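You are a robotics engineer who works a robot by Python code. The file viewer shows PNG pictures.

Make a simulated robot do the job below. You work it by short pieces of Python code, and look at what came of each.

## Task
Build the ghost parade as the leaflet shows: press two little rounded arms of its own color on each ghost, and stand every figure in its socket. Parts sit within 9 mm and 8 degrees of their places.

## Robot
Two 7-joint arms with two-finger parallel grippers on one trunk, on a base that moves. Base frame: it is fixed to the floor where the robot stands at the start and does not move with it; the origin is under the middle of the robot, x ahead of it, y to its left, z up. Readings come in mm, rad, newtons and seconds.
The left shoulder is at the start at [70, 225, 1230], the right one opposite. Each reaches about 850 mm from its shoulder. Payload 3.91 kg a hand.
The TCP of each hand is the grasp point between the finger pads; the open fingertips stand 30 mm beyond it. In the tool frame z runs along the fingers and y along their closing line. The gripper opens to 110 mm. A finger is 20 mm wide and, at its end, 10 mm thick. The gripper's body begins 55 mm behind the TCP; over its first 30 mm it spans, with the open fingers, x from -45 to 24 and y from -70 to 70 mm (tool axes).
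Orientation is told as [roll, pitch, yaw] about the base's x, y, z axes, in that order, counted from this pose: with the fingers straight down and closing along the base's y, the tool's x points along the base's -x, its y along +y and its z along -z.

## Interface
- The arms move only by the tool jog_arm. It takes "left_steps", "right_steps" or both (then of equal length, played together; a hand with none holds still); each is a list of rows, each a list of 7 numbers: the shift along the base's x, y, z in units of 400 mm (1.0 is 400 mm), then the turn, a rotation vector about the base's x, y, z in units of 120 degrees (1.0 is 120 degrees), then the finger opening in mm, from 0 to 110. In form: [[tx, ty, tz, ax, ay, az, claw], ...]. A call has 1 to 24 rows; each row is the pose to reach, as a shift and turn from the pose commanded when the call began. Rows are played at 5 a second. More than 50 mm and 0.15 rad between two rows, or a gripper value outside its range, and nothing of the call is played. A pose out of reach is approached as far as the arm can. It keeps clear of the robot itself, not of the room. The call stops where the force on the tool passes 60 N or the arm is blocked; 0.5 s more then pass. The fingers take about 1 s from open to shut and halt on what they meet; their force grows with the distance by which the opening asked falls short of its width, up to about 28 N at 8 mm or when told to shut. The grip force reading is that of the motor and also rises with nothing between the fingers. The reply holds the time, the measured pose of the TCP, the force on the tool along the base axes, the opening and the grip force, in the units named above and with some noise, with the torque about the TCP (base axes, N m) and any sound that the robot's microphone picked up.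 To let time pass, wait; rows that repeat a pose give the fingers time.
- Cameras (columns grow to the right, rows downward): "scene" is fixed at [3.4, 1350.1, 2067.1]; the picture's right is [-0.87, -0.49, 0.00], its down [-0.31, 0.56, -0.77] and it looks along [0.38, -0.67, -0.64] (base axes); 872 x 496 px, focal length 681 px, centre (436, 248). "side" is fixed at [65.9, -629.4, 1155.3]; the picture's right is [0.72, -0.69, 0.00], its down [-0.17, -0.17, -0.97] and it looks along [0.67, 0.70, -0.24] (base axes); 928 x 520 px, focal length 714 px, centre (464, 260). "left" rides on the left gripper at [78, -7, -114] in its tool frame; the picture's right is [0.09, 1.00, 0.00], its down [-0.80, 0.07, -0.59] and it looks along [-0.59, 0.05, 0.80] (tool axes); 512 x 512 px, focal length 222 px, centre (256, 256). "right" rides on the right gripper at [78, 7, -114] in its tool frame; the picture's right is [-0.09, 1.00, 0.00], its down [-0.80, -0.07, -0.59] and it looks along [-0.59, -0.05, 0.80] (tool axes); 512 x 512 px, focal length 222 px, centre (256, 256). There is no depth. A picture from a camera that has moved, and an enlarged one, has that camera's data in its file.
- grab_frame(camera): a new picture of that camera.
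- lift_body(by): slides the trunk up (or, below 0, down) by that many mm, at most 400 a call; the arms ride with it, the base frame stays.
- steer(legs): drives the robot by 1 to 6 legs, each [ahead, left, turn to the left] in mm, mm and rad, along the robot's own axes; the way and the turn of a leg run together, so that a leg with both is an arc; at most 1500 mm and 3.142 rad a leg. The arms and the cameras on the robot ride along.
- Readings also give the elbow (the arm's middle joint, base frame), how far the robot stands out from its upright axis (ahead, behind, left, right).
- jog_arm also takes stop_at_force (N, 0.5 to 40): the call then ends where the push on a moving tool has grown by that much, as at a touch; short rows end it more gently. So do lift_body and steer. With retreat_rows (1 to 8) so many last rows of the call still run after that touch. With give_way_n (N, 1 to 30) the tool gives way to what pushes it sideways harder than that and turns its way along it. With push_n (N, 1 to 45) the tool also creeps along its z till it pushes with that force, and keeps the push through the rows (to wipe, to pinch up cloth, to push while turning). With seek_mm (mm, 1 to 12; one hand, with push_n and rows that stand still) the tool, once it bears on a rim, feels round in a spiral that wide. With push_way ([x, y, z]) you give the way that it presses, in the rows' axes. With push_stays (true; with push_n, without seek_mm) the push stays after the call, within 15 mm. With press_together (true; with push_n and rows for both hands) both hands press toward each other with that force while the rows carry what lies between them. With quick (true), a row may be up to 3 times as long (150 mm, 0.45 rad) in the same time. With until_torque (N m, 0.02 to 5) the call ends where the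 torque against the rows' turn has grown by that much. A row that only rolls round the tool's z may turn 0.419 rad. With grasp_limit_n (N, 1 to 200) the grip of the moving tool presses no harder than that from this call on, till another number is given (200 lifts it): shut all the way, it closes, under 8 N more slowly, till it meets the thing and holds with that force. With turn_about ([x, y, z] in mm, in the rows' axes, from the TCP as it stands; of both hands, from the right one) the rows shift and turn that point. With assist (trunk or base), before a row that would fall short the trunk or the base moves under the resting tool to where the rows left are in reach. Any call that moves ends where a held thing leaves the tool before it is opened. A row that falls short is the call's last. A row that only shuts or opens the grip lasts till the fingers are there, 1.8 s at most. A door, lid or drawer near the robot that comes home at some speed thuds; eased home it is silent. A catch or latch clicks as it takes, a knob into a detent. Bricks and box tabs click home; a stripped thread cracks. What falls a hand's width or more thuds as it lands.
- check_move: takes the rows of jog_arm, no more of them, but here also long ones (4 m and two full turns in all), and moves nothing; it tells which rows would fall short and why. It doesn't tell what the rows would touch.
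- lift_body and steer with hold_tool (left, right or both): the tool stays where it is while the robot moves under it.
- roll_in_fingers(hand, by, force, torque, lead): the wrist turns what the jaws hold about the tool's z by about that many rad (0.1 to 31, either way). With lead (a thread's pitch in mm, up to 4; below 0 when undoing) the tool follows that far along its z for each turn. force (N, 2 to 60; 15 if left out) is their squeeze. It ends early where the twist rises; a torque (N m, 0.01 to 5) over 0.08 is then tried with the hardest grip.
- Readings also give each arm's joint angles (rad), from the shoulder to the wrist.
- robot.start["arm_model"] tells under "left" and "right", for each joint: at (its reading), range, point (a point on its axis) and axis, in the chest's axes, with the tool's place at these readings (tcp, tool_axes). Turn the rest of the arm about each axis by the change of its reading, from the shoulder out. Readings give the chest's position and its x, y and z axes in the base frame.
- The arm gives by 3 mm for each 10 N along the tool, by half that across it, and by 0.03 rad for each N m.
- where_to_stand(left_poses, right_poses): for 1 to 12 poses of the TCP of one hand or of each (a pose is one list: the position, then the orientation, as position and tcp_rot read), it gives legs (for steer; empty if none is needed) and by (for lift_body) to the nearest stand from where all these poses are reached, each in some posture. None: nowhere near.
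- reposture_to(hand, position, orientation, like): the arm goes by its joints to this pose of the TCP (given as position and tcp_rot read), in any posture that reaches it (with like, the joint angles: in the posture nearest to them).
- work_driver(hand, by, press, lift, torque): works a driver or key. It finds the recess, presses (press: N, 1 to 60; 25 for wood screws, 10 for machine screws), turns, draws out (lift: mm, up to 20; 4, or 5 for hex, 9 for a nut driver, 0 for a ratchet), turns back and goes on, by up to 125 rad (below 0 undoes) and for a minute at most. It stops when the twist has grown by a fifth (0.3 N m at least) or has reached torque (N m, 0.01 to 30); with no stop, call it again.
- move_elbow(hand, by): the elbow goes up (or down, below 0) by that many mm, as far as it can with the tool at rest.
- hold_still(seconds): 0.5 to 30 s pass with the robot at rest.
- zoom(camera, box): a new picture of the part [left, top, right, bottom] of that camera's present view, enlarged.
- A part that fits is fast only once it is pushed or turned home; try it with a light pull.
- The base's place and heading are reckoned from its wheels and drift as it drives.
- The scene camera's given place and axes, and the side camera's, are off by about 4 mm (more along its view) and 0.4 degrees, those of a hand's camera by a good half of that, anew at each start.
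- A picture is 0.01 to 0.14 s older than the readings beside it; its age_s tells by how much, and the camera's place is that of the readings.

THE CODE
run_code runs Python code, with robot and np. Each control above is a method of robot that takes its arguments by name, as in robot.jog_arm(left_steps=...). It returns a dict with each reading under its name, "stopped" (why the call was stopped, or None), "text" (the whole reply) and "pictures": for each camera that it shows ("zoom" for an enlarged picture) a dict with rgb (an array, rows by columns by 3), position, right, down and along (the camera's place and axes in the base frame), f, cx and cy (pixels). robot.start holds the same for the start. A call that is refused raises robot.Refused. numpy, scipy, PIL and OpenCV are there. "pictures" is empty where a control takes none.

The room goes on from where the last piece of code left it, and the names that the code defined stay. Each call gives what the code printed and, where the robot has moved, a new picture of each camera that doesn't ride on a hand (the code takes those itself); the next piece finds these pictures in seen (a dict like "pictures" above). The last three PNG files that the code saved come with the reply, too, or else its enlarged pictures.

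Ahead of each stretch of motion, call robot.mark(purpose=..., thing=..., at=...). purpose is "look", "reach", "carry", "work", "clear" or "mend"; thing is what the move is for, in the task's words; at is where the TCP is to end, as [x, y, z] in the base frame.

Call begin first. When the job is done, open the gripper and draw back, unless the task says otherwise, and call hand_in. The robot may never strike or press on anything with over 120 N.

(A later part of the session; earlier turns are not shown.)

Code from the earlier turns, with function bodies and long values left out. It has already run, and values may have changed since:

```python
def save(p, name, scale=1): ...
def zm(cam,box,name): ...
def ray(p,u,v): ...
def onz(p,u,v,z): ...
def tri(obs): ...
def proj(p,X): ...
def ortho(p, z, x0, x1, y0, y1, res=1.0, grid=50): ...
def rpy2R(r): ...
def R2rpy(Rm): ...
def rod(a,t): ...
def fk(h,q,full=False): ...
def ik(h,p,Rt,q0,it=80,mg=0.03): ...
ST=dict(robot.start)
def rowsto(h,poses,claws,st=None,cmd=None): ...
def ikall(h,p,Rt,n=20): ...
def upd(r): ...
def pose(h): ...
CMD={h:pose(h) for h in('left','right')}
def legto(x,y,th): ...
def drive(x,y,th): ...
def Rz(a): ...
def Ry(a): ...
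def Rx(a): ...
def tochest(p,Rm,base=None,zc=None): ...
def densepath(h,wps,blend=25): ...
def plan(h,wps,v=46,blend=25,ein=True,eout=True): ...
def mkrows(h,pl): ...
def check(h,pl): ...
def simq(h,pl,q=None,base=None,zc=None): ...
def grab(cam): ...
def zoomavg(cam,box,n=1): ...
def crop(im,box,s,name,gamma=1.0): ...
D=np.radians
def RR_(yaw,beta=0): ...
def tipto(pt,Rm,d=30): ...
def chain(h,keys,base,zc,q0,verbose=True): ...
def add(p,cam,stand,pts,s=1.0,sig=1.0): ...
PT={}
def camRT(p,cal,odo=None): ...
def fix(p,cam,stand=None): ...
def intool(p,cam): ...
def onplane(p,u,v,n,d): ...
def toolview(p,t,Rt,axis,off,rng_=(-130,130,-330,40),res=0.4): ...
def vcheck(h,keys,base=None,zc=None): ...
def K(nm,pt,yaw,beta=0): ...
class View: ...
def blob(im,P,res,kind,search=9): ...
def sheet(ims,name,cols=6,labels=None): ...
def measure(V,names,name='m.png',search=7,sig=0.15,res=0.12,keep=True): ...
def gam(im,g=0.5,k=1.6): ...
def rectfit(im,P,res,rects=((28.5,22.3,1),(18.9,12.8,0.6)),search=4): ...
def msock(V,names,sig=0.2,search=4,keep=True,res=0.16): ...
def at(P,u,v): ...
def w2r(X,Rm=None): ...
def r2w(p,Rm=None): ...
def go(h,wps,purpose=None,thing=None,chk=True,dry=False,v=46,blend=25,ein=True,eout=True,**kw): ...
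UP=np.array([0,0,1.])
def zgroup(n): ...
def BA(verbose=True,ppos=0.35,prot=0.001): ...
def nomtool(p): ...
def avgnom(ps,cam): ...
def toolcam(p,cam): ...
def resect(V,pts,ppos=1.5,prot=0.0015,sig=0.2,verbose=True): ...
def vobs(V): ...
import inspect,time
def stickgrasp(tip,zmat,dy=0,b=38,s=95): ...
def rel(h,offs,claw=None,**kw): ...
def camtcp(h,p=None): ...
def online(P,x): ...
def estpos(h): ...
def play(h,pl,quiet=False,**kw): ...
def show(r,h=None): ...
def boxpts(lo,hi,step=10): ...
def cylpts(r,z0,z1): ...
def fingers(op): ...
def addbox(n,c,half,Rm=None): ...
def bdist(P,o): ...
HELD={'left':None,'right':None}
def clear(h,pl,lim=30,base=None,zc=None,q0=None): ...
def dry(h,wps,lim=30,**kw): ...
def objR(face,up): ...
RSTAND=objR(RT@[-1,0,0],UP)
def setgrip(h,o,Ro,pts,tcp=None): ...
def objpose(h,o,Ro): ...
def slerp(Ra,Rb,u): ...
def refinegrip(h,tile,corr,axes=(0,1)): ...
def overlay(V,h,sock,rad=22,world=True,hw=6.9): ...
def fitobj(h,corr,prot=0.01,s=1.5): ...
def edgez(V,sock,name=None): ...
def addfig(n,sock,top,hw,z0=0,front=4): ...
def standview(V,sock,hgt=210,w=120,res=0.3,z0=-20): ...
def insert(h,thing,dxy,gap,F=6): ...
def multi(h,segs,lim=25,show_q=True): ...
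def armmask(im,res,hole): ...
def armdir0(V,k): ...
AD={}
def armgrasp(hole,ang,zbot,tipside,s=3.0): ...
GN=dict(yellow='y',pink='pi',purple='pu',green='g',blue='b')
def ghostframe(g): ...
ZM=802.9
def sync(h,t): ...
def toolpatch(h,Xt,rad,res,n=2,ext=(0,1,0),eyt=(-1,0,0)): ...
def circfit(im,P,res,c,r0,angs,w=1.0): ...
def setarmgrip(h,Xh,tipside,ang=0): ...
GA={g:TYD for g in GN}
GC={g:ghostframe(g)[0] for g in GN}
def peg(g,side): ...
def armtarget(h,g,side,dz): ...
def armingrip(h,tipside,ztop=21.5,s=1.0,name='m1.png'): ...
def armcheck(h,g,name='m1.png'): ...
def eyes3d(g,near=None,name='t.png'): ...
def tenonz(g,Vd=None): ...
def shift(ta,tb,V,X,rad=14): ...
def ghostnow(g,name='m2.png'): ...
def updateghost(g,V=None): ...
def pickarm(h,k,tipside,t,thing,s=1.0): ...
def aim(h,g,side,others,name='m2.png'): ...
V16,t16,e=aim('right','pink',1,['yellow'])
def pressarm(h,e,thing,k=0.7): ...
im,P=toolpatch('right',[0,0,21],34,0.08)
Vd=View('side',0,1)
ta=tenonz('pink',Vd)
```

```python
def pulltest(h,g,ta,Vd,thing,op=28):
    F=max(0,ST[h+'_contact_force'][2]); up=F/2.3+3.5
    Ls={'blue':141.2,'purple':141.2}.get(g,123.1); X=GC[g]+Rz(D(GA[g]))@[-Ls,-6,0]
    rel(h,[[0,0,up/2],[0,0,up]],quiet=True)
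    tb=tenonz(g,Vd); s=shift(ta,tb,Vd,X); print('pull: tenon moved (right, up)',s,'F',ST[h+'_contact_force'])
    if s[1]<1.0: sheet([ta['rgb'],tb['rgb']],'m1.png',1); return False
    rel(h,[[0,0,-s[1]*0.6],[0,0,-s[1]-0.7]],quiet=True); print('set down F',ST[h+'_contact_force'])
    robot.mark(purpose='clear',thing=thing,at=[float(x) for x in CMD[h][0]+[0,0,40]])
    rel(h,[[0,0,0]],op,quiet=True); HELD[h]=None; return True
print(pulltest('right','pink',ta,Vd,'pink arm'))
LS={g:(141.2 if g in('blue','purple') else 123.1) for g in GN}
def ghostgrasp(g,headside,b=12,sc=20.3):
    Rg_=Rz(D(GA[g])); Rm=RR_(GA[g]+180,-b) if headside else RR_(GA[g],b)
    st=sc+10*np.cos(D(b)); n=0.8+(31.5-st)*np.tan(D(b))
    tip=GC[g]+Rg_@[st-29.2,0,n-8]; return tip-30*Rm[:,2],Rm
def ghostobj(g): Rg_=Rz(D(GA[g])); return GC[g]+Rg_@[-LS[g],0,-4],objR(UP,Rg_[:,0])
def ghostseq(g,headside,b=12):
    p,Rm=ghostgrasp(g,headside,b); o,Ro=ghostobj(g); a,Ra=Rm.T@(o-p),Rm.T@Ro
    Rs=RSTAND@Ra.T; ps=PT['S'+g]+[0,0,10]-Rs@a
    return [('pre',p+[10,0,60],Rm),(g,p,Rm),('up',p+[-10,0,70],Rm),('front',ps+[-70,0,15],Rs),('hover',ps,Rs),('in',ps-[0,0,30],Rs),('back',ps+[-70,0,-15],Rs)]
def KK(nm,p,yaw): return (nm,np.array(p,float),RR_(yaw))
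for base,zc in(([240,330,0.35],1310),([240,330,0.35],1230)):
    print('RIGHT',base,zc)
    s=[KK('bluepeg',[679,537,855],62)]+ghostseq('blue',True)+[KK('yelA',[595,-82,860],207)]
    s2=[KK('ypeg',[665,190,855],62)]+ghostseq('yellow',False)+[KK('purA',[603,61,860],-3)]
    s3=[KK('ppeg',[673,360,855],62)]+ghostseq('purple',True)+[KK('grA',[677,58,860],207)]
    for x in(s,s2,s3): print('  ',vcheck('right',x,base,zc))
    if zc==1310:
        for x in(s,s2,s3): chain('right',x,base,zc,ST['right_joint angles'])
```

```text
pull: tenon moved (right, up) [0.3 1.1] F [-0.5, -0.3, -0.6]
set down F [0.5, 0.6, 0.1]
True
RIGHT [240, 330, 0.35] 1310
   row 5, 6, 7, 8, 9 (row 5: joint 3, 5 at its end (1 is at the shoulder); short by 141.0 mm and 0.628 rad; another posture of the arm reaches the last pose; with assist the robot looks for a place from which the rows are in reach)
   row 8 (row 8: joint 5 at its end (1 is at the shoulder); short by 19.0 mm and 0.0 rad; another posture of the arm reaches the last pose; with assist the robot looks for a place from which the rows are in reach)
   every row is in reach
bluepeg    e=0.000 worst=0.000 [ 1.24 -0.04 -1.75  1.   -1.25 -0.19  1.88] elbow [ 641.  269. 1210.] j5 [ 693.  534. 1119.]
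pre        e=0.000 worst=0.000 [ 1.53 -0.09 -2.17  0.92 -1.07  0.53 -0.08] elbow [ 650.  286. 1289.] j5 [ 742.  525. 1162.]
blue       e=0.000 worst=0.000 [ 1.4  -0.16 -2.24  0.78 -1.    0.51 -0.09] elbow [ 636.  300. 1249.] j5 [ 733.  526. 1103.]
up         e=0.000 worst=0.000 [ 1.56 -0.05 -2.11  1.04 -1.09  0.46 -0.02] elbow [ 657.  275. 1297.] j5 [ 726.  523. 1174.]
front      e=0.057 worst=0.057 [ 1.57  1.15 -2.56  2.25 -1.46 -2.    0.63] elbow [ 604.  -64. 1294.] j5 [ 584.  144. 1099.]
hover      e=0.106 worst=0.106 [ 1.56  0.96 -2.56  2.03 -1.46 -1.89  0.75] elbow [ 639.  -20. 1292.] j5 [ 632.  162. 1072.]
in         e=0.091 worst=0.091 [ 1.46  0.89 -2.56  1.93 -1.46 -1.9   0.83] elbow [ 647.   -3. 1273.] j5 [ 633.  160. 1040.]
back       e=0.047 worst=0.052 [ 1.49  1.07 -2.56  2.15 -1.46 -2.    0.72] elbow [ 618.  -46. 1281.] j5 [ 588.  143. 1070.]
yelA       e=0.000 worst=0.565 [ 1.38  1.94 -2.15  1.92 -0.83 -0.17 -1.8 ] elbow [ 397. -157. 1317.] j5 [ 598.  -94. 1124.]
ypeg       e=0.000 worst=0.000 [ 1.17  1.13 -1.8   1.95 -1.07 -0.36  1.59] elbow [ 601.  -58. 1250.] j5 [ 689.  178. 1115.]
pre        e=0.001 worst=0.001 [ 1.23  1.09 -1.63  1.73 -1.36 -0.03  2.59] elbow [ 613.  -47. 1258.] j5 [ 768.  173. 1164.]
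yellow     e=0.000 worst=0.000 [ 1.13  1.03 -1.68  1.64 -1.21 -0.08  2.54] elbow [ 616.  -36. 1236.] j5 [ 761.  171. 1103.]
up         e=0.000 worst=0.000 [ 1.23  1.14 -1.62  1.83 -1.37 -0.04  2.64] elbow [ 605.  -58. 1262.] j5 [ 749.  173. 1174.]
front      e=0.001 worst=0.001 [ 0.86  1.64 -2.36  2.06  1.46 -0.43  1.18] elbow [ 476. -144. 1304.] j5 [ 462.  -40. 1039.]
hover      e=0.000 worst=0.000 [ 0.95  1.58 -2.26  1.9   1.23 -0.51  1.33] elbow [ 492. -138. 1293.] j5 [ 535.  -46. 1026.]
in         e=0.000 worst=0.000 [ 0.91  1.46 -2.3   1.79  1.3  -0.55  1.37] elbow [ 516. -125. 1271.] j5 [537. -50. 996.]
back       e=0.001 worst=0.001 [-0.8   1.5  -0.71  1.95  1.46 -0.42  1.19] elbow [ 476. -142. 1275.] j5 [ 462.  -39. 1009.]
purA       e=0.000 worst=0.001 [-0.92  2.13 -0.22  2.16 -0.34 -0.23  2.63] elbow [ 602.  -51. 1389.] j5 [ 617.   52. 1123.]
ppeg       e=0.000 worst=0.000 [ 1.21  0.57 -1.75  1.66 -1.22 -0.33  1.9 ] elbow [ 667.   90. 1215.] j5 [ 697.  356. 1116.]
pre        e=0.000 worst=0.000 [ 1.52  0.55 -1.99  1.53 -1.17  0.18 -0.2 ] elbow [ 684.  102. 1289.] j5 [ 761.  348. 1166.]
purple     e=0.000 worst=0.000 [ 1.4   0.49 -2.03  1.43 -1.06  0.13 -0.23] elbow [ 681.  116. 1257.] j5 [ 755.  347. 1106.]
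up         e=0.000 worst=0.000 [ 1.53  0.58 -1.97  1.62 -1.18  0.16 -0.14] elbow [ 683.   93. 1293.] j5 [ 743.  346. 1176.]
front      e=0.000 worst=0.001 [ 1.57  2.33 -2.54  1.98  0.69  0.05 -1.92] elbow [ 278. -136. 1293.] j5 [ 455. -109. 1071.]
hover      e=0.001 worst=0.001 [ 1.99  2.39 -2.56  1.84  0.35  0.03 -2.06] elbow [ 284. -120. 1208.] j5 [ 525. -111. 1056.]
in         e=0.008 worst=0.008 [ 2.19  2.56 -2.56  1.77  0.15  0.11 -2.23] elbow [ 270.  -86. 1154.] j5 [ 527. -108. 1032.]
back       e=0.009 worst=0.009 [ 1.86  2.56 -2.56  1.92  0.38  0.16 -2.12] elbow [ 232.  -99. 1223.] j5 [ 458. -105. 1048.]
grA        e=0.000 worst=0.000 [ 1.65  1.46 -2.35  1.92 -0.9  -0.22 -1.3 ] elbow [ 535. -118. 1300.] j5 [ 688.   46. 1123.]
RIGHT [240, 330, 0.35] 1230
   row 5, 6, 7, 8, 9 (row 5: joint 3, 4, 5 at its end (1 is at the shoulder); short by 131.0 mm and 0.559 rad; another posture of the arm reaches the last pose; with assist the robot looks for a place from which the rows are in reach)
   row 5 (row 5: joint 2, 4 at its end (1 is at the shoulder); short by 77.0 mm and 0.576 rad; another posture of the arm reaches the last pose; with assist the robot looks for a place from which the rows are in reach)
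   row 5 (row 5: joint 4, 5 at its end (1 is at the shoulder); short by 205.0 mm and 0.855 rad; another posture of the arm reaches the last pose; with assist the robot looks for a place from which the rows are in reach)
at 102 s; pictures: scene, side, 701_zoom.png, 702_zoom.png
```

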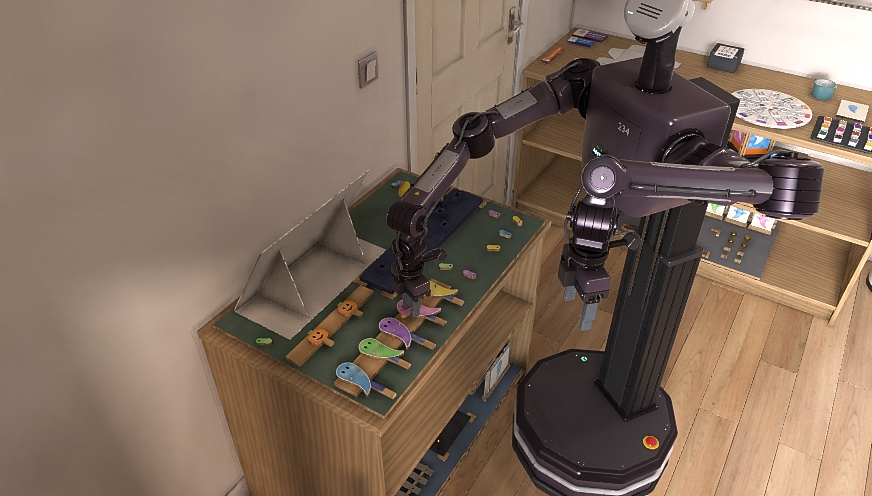

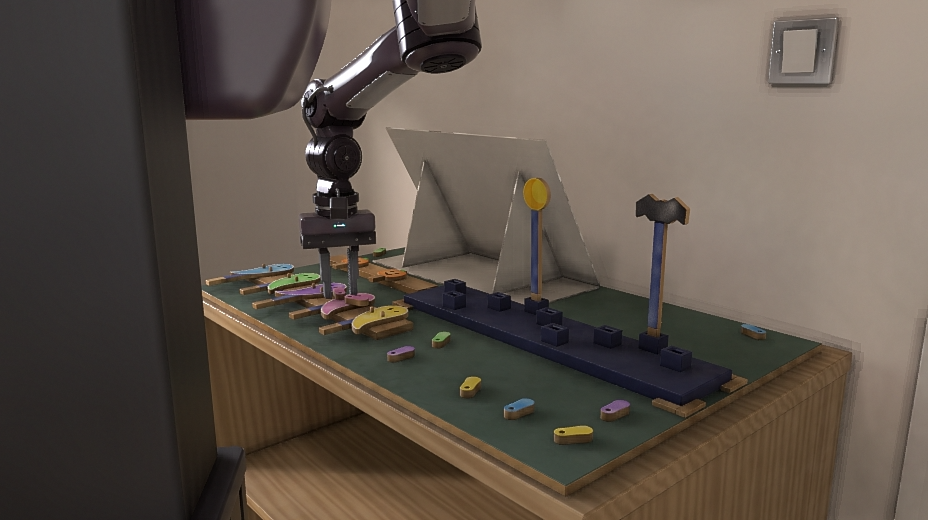

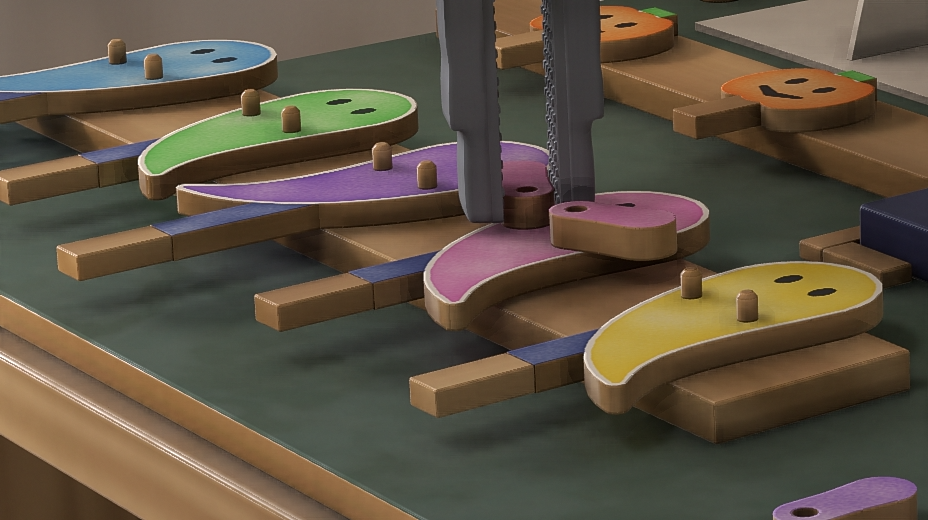

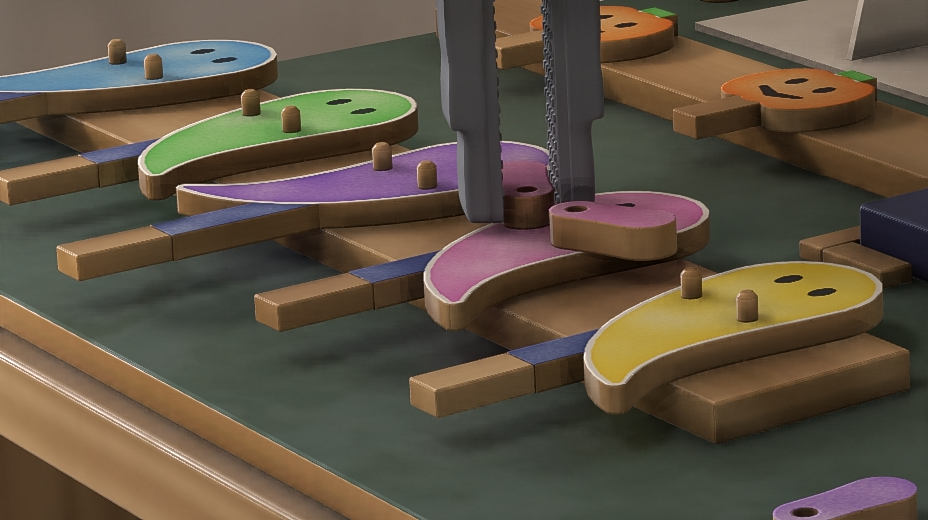

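```python
import itertools
t0=time.time()
def score(h,keys,base,zc,q0):
    res,q=chain(h,keys,base,zc,q0,False); return max(max(e for e,w in res),max(w for e,w in res[1:]))
qL=ST['left_joint angles']; qR=[1.3,1.0,-1.9,1.8,-1.05,-0.2,1.5]
for h,q0 in(('left',qL),('right',qR)):
  for g in('pink','blue','yellow','purple','green'):
    ok=[]
    for hs in((False,True) if h=='right' and g!='yellow' else (False,)):
      keys=ghostseq(g,hs)+[KK('ret',[640,PT['S'+g][1],900],177 if hs else -3)]
      for y in ((-50,50,150,260) if h=='left' else (150,260,360,460)):
        for th in ((-0.3,0,0.25) if h=='left' else (-0.2,0.05,0.3)):
            b=[228+0.045*y,y,th]
            if score(h,keys,b,1310,q0)<0.004: ok.append(('H' if hs else 'T',y,th))
    print(h,g,ok,round(time.time()-t0))
```

```text
left pink [('T', -50, -0.3), ('T', -50, 0), ('T', -50, 0.25), ('T', 50, -0.3), ('T', 50, 0), ('T', 50, 0.25), ('T', 150, -0.3), ('T', 150, 0), ('T', 150, 0.25), ('T', 260, 0)] 0
left blue [('T', -50, -0.3), ('T', 50, 0), ('T', 150, -0.3), ('T', 150, 0), ('T', 150, 0.25)] 2
left yellow [('T', -50, -0.3), ('T', -50, 0), ('T', -50, 0.25), ('T', 50, 0), ('T', 50, 0.25)] 3
left purple [('T', -50, -0.3), ('T', -50, 0), ('T', -50, 0.25), ('T', 50, 0)] 4
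left green [('T', -50, -0.3)] 6
right pink [('T', 260, 0.05), ('T', 360, 0.3), ('T', 460, -0.2), ('T', 460, 0.05), ('T', 460, 0.3), ('H', 360, 0.3), ('H', 460, -0.2), ('H', 460, 0.05), ('H', 460, 0.3)] 8
right blue [('T', 460, 0.05), ('H', 460, 0.05), ('H', 460, 0.3)] 11
right yellow [('T', 260, -0.2), ('T', 260, 0.05), ('T', 260, 0.3), ('T', 360, -0.2), ('T', 360, 0.05), ('T', 360, 0.3), ('T', 460, -0.2), ('T', 460, 0.05)] 12
right purple [('T', 260, 0.05), ('T', 360, -0.2), ('T', 360, 0.05), ('T', 360, 0.3), ('T', 460, -0.2), ('T', 460, 0.05), ('T', 460, 0.3), ('H', 260, 0.05), ('H', 260, 0.3), ('H', 360, -0.2), ('H', 360, 0.05), ('H', 360, 0.3), ('H', 460, -0.2), ('H', 460, 0.05), ('H', 460, 0.3)] 14
right green [('T', 360, 0.05), ('T', 360, 0.3), ('T', 460, -0.2), ('T', 460, 0.05), ('T', 460, 0.3), ('H', 260, 0.3), ('H', 360, 0.05), ('H', 360, 0.3), ('H', 460, -0.2), ('H', 460, 0.3)] 16
at 102 s; pictures: none, as the robot has not moved
```

```python
qn=ST['right_joint angles']; bn=[228.2,-121.6,0.919]
for hs in(True,False):
    for b in(12,20):
        keys=[KK('up',[675,278,900],63)]+([KK('mid',[690,270,900],120)] if hs else [])+ghostseq('pink',hs,b)+[KK('ret',[690,50,920],130 if hs else 30),KK('ret',[700,-230,900],70)]
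        print(hs,b,vcheck('right',keys))
        chain('right',keys,bn,1310,qn)
```

```text
True 12 every row is in reach
up         e=0.000 worst=0.000 [ 1.32  0.22 -1.64  0.85 -1.32 -0.1   2.02] elbow [ 663.    2. 1237.] j5 [ 682.  278. 1165.]
mid        e=0.001 worst=0.001 [ 1.41  0.24 -1.85  0.9  -1.23  0.07  1.09] elbow [ 671.    0. 1259.] j5 [ 685.  270. 1165.]
pre        e=0.000 worst=0.000 [ 1.48  0.2  -2.11  0.74 -1.11  0.55  0.02] elbow [ 666.    9. 1274.] j5 [ 730.  263. 1162.]
pink       e=0.001 worst=0.001 [ 1.34  0.1  -2.18  0.56 -1.01  0.59  0.02] elbow [ 640.   22. 1233.] j5 [ 717.  263. 1101.]
up         e=0.000 worst=0.000 [ 1.5   0.25 -2.04  0.86 -1.14  0.47  0.06] elbow [ 675.    0. 1281.] j5 [ 716.  262. 1174.]
front      e=0.288 worst=0.288 [ 1.73 -0.06 -2.56  1.44 -1.46 -0.48  0.98] elbow [ 609.   55. 1343.] j5 [ 536.  219. 1122.]
hover      e=0.164 worst=0.233 [ 1.55  0.02 -2.56  1.17 -1.46 -0.67  0.85] elbow [ 630.   42. 1289.] j5 [ 598.  229. 1076.]
in         e=0.137 worst=0.137 [ 1.43 -0.02 -2.56  1.01 -1.46 -0.71  0.83] elbow [ 617.   45. 1252.] j5 [ 594.  233. 1038.]
back       e=0.279 worst=0.279 [ 1.58 -0.07 -2.56  1.28 -1.46 -0.56  0.94] elbow [ 608.   57. 1298.] j5 [ 543.  226. 1078.]
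ret        e=0.000 worst=0.220 [ 1.88  0.84 -2.44  1.92 -0.91 -0.01  1.21] elbow [ 747. -169. 1360.] j5 [ 691.   50. 1185.]
ret        e=0.000 worst=0.001 [ 1.92  2.19 -2.33  2.14 -1.28 -0.42  1.24] elbow [ 563. -471. 1241.] j5 [ 724. -249. 1158.]
True 20 every row is in reach
up         e=0.000 worst=0.000 [ 1.32  0.22 -1.64  0.85 -1.32 -0.1   2.02] elbow [ 663.    2. 1237.] j5 [ 682.  278. 1165.]
mid        e=0.001 worst=0.001 [ 1.41  0.24 -1.85  0.9  -1.23  0.07  1.09] elbow [ 671.    0. 1259.] j5 [ 685.  270. 1165.]
pre        e=0.000 worst=0.001 [ 1.44  0.12 -2.24  0.52 -1.09  0.85 -0.06] elbow [ 647.   24. 1259.] j5 [ 748.  267. 1149.]
pink       e=0.001 worst=0.001 [ 1.28  0.01 -2.4   0.32 -0.91  0.97  0.05] elbow [ 615.   33. 1212.] j5 [ 731.  261. 1084.]
up         e=0.001 worst=0.001 [ 1.44  0.18 -2.03  0.62 -1.21  0.66 -0.11] elbow [ 659.   14. 1264.] j5 [ 742.  268. 1164.]
front      e=0.168 worst=0.168 [ 1.8  -0.09 -2.56  1.53 -1.46 -0.36  1.04] elbow [ 601.   56. 1364.] j5 [ 519.  211. 1138.]
hover      e=0.072 worst=0.128 [ 1.65  0.03 -2.56  1.31 -1.46 -0.55  0.89] elbow [ 632.   41. 1320.] j5 [ 585.  221. 1104.]
in         e=0.053 worst=0.053 [ 1.55  0.   -2.56  1.21 -1.46 -0.59  0.89] elbow [ 626.   44. 1289.] j5 [ 584.  224. 1071.]
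back       e=0.168 worst=0.168 [ 1.68 -0.08 -2.56  1.42 -1.46 -0.43  1.01] elbow [ 605.   58. 1328.] j5 [ 526.  217. 1104.]
ret        e=0.000 worst=0.102 [ 1.87  0.85 -2.43  1.92 -0.92 -0.01  1.2 ] elbow [ 748. -170. 1358.] j5 [ 691.   50. 1185.]
ret        e=0.000 worst=0.001 [ 1.92  2.19 -2.33  2.14 -1.28 -0.42  1.24] elbow [ 563. -471. 1241.] j5 [ 724. -249. 1158.]
False 12 row 9, 10 (row 9: the arm would meet the robot's body; short by 12.0 mm and 0.122 rad; another posture of the arm reaches the last pose; with assist the robot looks for a place from which the rows are in reach)
up         e=0.000 worst=0.000 [ 1.32  0.22 -1.64  0.85 -1.32 -0.1   2.02] elbow [ 663.    2. 1237.] j5 [ 682.  278. 1165.]
pre        e=0.000 worst=0.000 [ 1.28  0.16 -1.42  0.42 -1.43 -0.01  2.75] elbow [ 649.   13. 1229.] j5 [ 772.  263. 1164.]
pink       e=0.001 worst=0.001 [ 1.24 -0.02 -1.92  0.21 -1.23  0.44  2.83] elbow [ 604.   39. 1208.] j5 [ 730.  273. 1104.]
up         e=0.000 worst=0.001 [ 1.26  0.23 -1.38  0.63 -1.46 -0.07  2.87] elbow [ 664.   -4. 1226.] j5 [ 756.  261. 1173.]
front      e=0.027 worst=0.160 [ 1.08  0.55 -1.77  1.62  0.   -2.    2.14] elbow [ 706.  -99. 1184.] j5 [ 584.  130. 1064.]
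hover      e=0.000 worst=0.000 [ 1.1   0.6  -1.77  1.5  -0.   -1.84  2.14] elbow [ 714. -112. 1190.] j5 [ 637.  128. 1055.]
in         e=0.000 worst=0.000 [ 1.07  0.56 -1.8   1.42  0.01 -1.81  2.18] elbow [ 705. -103. 1179.] j5 [ 635.  129. 1028.]
back       e=0.000 worst=0.000 [ 1.05  0.5  -1.8   1.54  0.02 -1.99  2.18] elbow [ 696.  -90. 1172.] j5 [ 577.  132. 1038.]
ret        e=0.000 worst=0.001 [-0.08  0.04  0.05  1.98  0.14 -1.91  0.21] elbow [ 462. -210. 1010.] j5 [ 637.    2. 1085.]
ret        e=0.000 worst=0.000 [-0.22 -0.37  1.01  2.22 -0.02 -1.8  -1.33] elbow [ 347. -184. 1029.] j5 [ 627. -222. 1073.]
False 20 row 9, 10 (row 9: the arm would meet the robot's body; short by 8.0 mm and 0.087 rad; another posture of the arm reaches the last pose; with assist the robot looks for a place from which the rows are in reach)
up         e=0.000 worst=0.000 [ 1.32  0.22 -1.64  0.85 -1.32 -0.1   2.02] elbow [ 663.    2. 1237.] j5 [ 682.  278. 1165.]
pre        e=0.001 worst=0.001 [ 1.36  0.01 -2.21  0.25 -1.25  0.88  2.89] elbow [ 618.   40. 1236.] j5 [ 749.  278. 1147.]
pink       e=0.020 worst=0.020 [ 1.21 -0.07 -2.34  0.11 -1.07  0.98  2.99] elbow [ 591.   40. 1193.] j5 [ 728.  267. 1086.]
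up         e=0.001 worst=0.001 [ 1.32 -0.08 -1.98  0.04 -1.46  0.68  2.67] elbow [ 592.   54. 1230.] j5 [ 746.  285. 1162.]
front      e=0.479 worst=0.479 [ 1.25 -0.34 -1.53  0.04 -1.46 -1.35  2.99] elbow [ 517.   81. 1226.] j5 [ 602.  340. 1141.]
hover      e=0.001 worst=0.001 [ 0.81  0.52 -1.09  1.43 -1.11 -1.88  2.8 ] elbow [ 681. -120. 1132.] j5 [ 663.  164. 1106.]
in         e=0.000 worst=0.000 [ 0.86  0.5  -1.23  1.35 -1.09 -1.81  2.89] elbow [ 681. -109. 1138.] j5 [ 660.  170. 1080.]
back       e=0.000 worst=0.000 [ 0.75  0.49 -1.19  1.55 -0.79 -2.    2.61] elbow [ 667. -122. 1115.] j5 [ 598.  153. 1080.]
ret        e=0.000 worst=0.001 [ 0.08 -0.33  0.49  1.93 -0.9  -1.99  0.76] elbow [ 408. -115. 1025.] j5 [ 670.  -16. 1079.]
ret        e=0.000 worst=0.001 [-0.18 -0.39  1.06  2.22 -0.12 -1.8  -1.28] elbow [ 350. -173. 1029.] j5 [ 627. -225. 1073.]
at 102 s; pictures: scene, side
```

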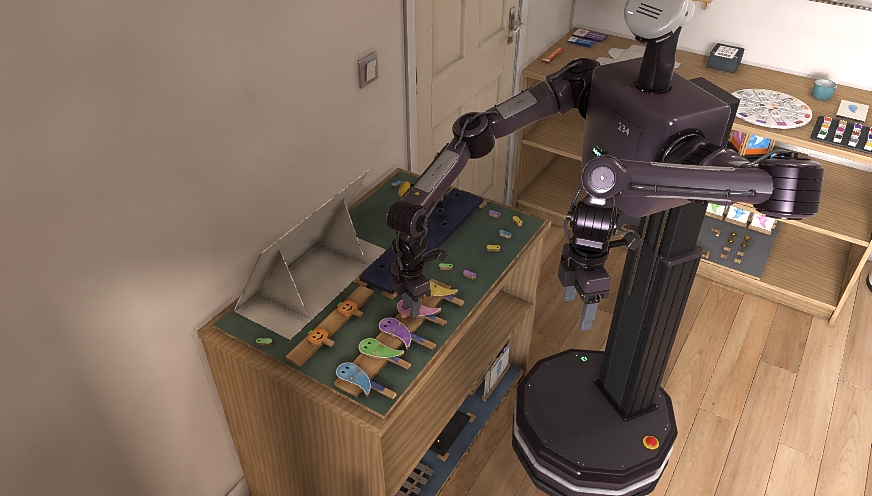

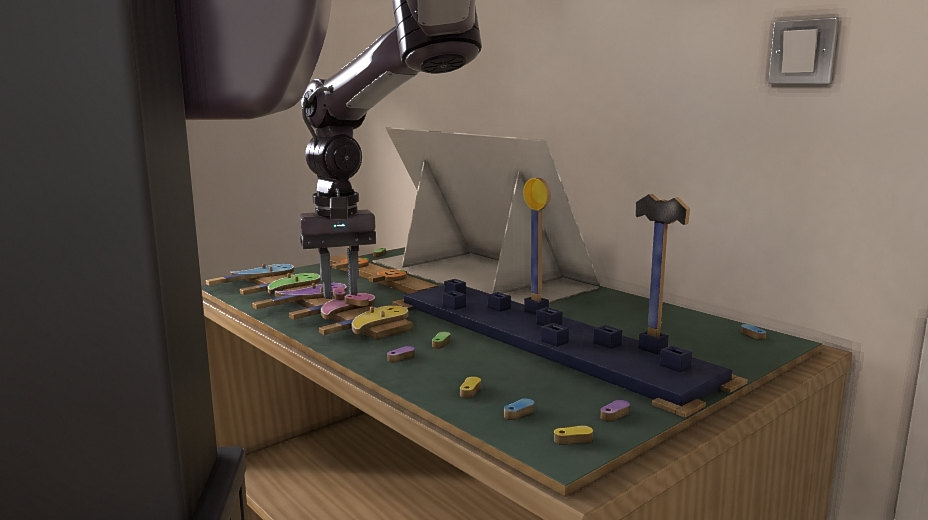

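```python
X0,Rw0=r2w(*CMD['right'])
pg,Rg=armgrasp(PT['blueB'],AD['blueB'],ZM+2.3,False,1.0)
wp=[(X0+[0,0,45],Rw0,28,25),(np.array([700,-230,900.]),RR_(60),28,70),(np.array([820,-335,895.]),RR_(60),28,60),(np.array([960,-300,885.]),Rg,28,40),(pg+[-12,-10,35],Rg,28,15),(pg+[0,0,17],Rg,28)]
multi('right',[wp,[(pg,Rg,28)]],45)
```

```text
rows 22 clear: {'fing-lying': (16, 0), 'fing-cab': (20, 21), 'body-wall': (23, 21), 'wrist-wall': (34, 21)} q_end [ 1.08  0.89 -2.14  0.19 -0.89  0.79  1.02]
  rows 3 clear: {'fing-cab': (3, 2), 'body-wall': (23, 2), 'wrist-wall': (35, 0)} q_end [ 1.03  0.87 -2.23  0.18 -0.74  0.87  1.17]
  check: every row is in reach
at 102 s; pictures: scene, side
```

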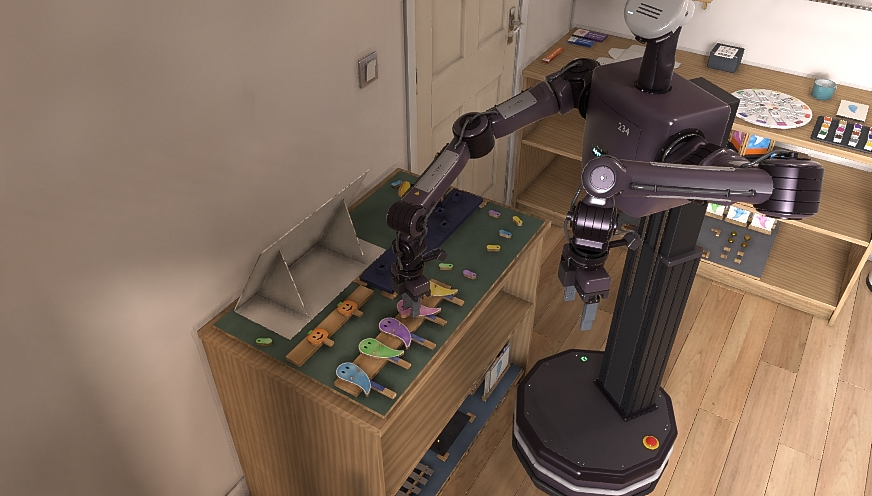

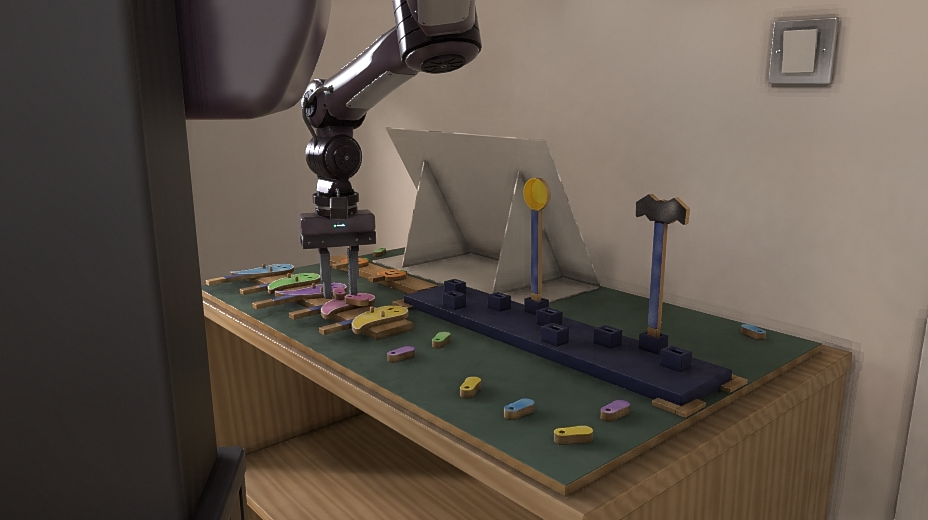

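```python
r=go('right',wp,'reach','blue arm')
V17=View('right',2); save(V17.p,'a.png',2)
o=measure(V17,['blueB'],'m1.png',5,0.2)
t17,R17=resect(V17,vobs(V17))
gn=ghostnow('pink')
```

```text
t=107.5 stopped=
 right: p=[1023.0, -238.9, 851.4] rot=[0.004, -0.001, 1.16] F=[-0.3, -0.9, -0.2] M=[0.0, 0.01, -0.03] open=28.5 grip=0.0 cmd=[1022.82 -238.44  852.2 ]
   q=[1.11, 0.946, -2.105, 0.281, -0.902, 0.73, 1.005] elbow=[734.5, -215.7, 1219.1]
right {'blueB': [1.1, -0.3]}
resect d [ 1.07 -0.18 -0.02] [0.   0.01 0.  ] rms 0.05 tcp [1024.57 -232.96  850.52] cmd [1023.58 -233.69  852.2 ] read [1023.76 -234.15  851.4 ] rot vs cmd [ 0.17  0.31 -0.1 ]
at 108 s; pictures: scene, side, a.png, m1.png, m2.png
```

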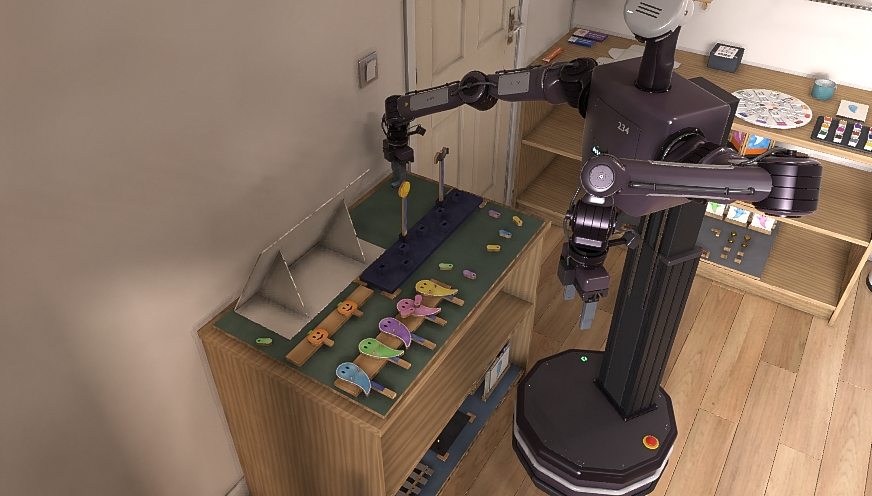

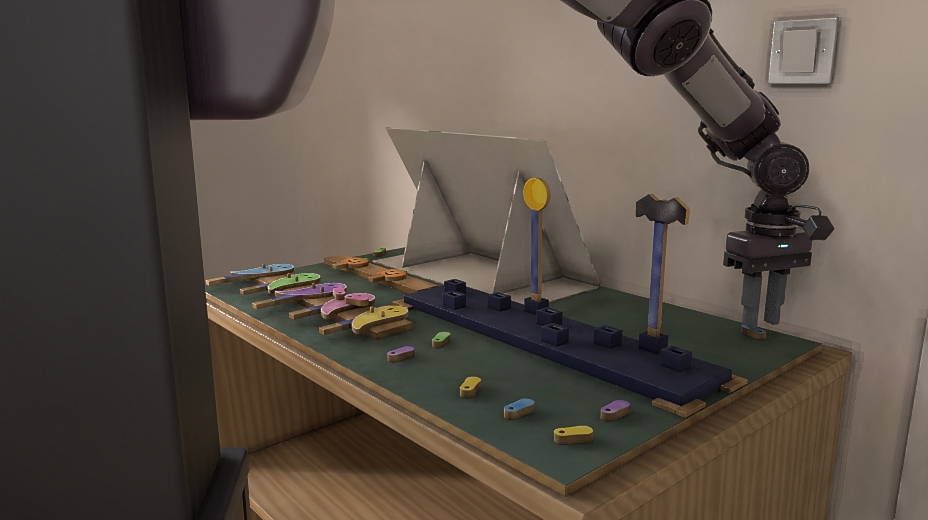

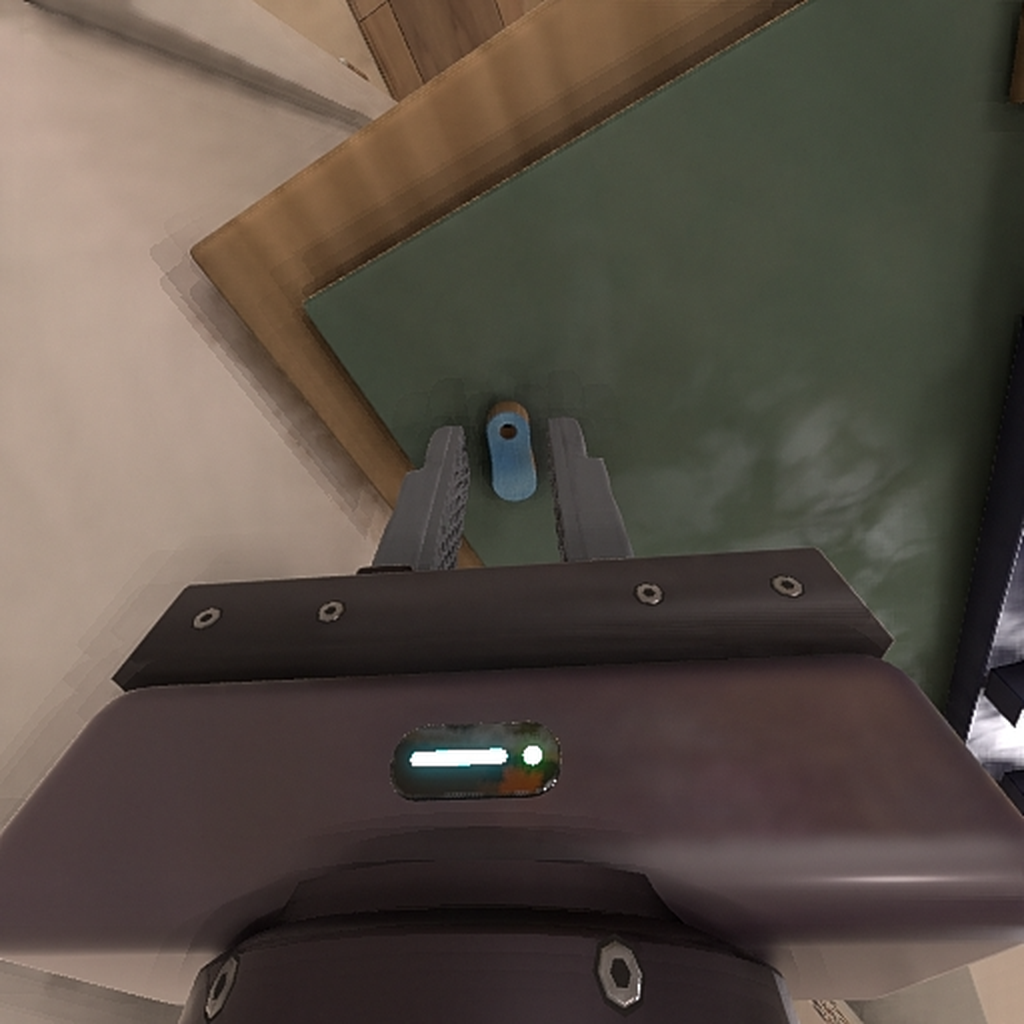

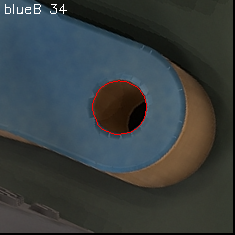

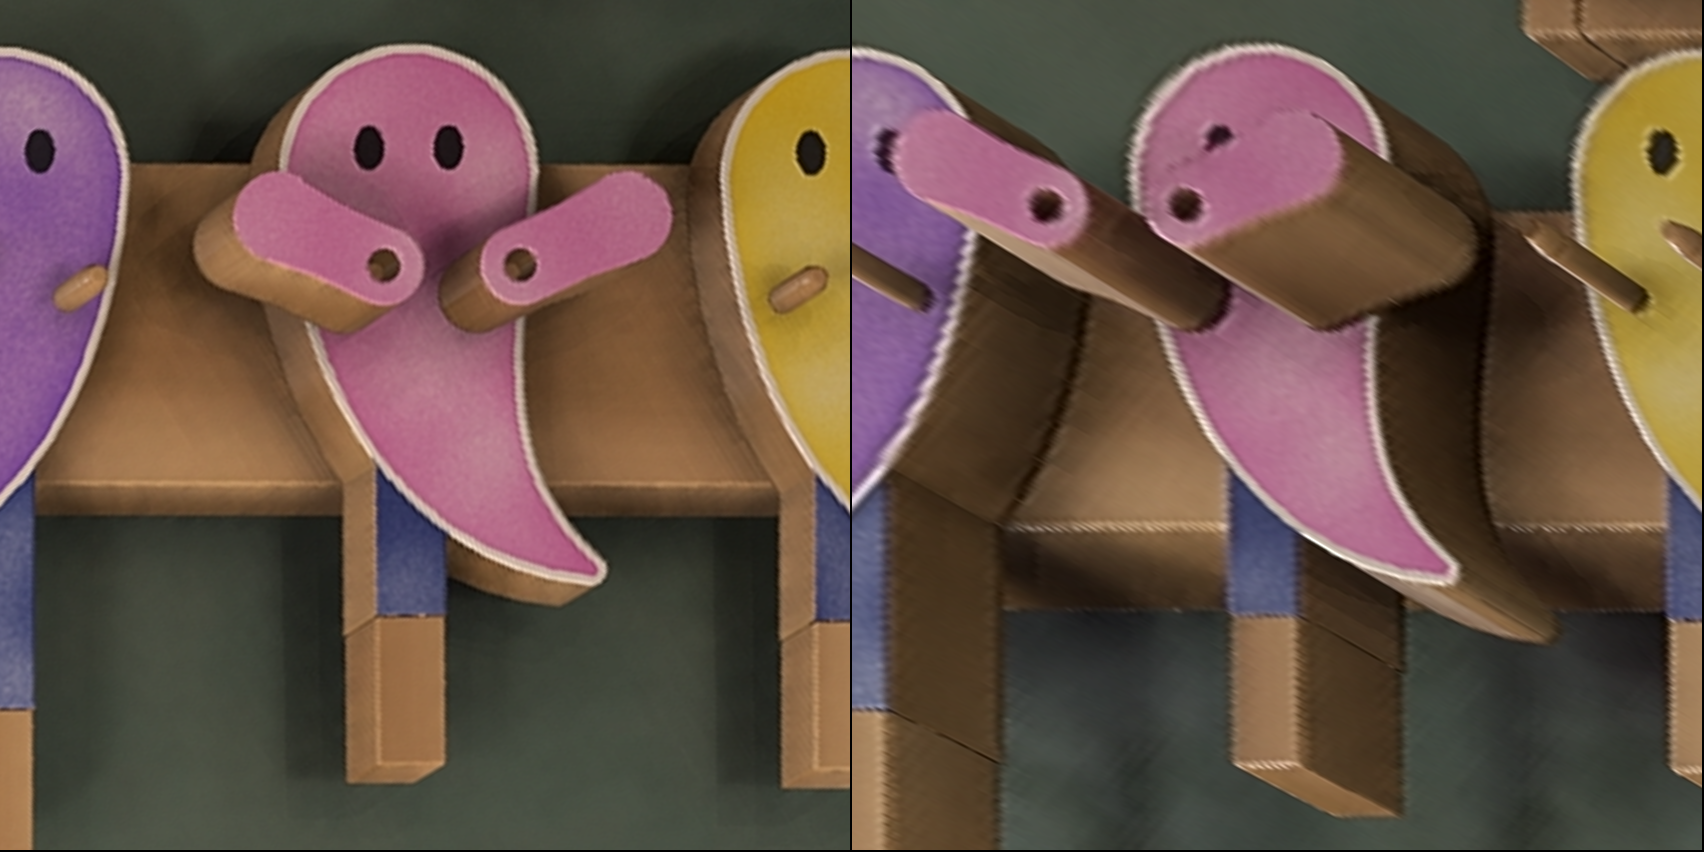

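```python
def half(h,t): return (r2w(CMD[h][0])+t)/2
pickarm('right','blueB',False,half('right',t17),'blue arm')
Vs=View('scene',0,1); Vd=View('side',0,1)
updateghost('pink',Vs)
PT['greenB']=np.array([957,542,812.9])
PT['k1eL']=np.array([833,353,822.9]); PT['k1eR']=np.array([832,337,822.9]); PT['k2eL']=np.array([838.5,473,822.9]); PT['k2eR']=np.array([838,457,822.9])
for V,n in((Vs,'m2.png'),(Vd,'m3.png')):
    o=measure(V,['greenB','k1eL','k1eR','k2eL','k2eR'],n,5,0.12)
    if V is Vs: PT.update(o)
```

```text
t=109.5 stopped=
 right: p=[1021.9, -241.1, 836.5] rot=[0.006, 0.001, 1.16] F=[1.0, -0.3, 0.0] M=[0.0, -0.01, 0.02] open=15.2 grip=27.8 cmd=[1022.82 -238.44  835.2 ]
   q=[1.084, 0.934, -2.173, 0.288, -0.801, 0.778, 1.107] elbow=[729.8, -215.9, 1208.5]
hole [ 0.61  0.09 21.5 ] 3.19 hub [ 0.38  0.07 21.5 ] 8.04 tip [-22.04   0.36  21.5 ] 8.72 L 39.19 z from size 24.3 ang -0.7 -> [-0.55 -0.04 23.36]
scene {'pi2eL': [0.6, 0.7], 'pi2eR': [0.4, 0.8]}
moved [ 0.49  0.76 -0.  ]
pink [699.18 265.47 822.9 ] eyes angle -2.14 stick angle -2.24
scene {'greenB': [-0.4, 2.2], 'k1eL': [-1.2, 1.2], 'k1eR': [-0.9, 1.4], 'k2eL': [-1.0, 1.1], 'k2eR': [-1.2, 1.3]}
side {'greenB': [0.1, 0.4], 'k1eL': [0.2, 0.1], 'k1eR': [-0.0, 0.1], 'k2eL': [0.1, 0.3], 'k2eR': [-0.0, 0.2]}
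at 110 s; pictures: scene, side, t.png, m2.png, m3.png
```

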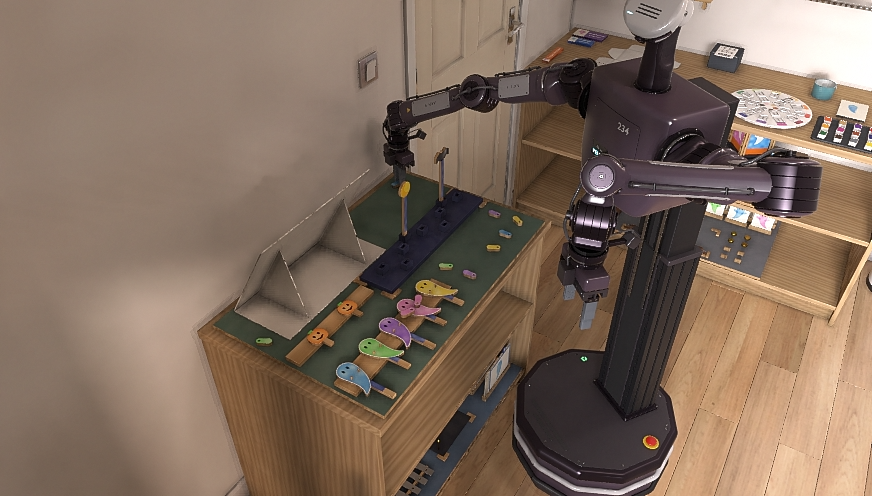

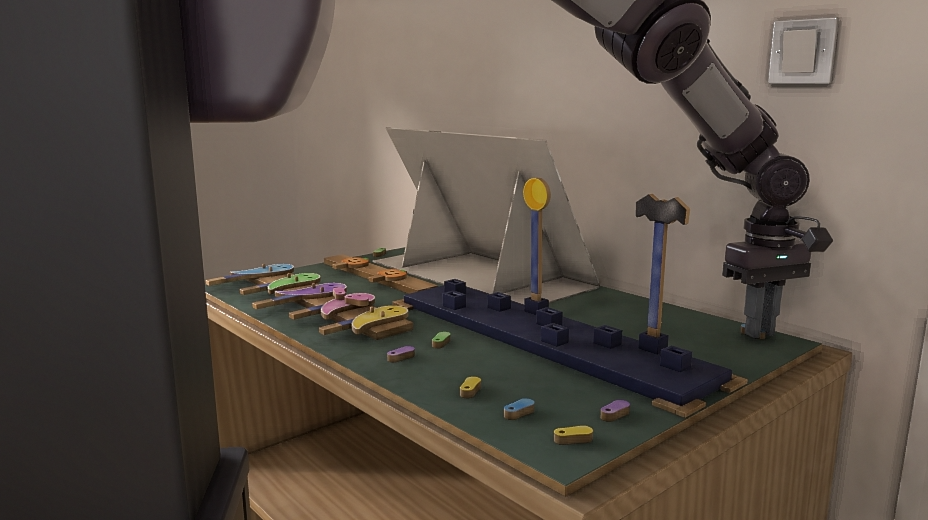

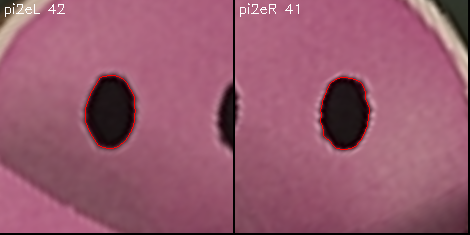

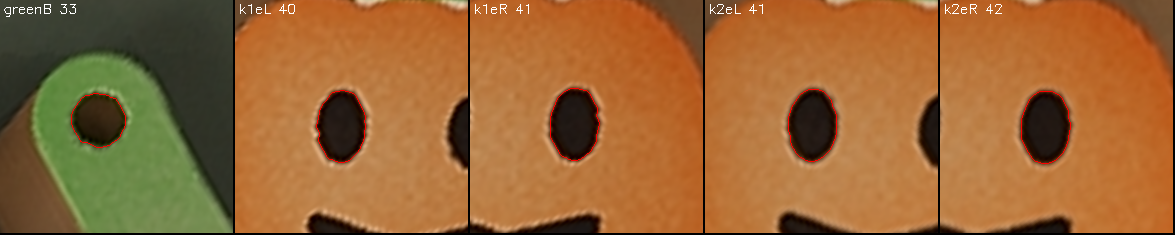

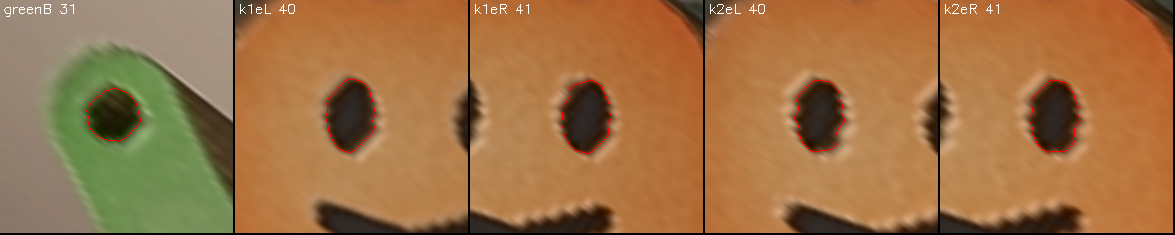

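```python
Xh,ang=armingrip('right',False,name='m1.png')
t=Vd.tile(PT['blueB']+[0,0,5],20,2); save(t,'m2.png',1.5)
```

```text
hole [ 0.61  0.09 21.5 ] 3.19 hub [ 0.39  0.07 21.5 ] 8.03 tip [-22.05   0.36  21.5 ] 8.71 L 39.19 z from size 24.3 ang -0.7 -> [-0.55 -0.04 23.36]
at 110 s; pictures: m1.png, m2.png
```

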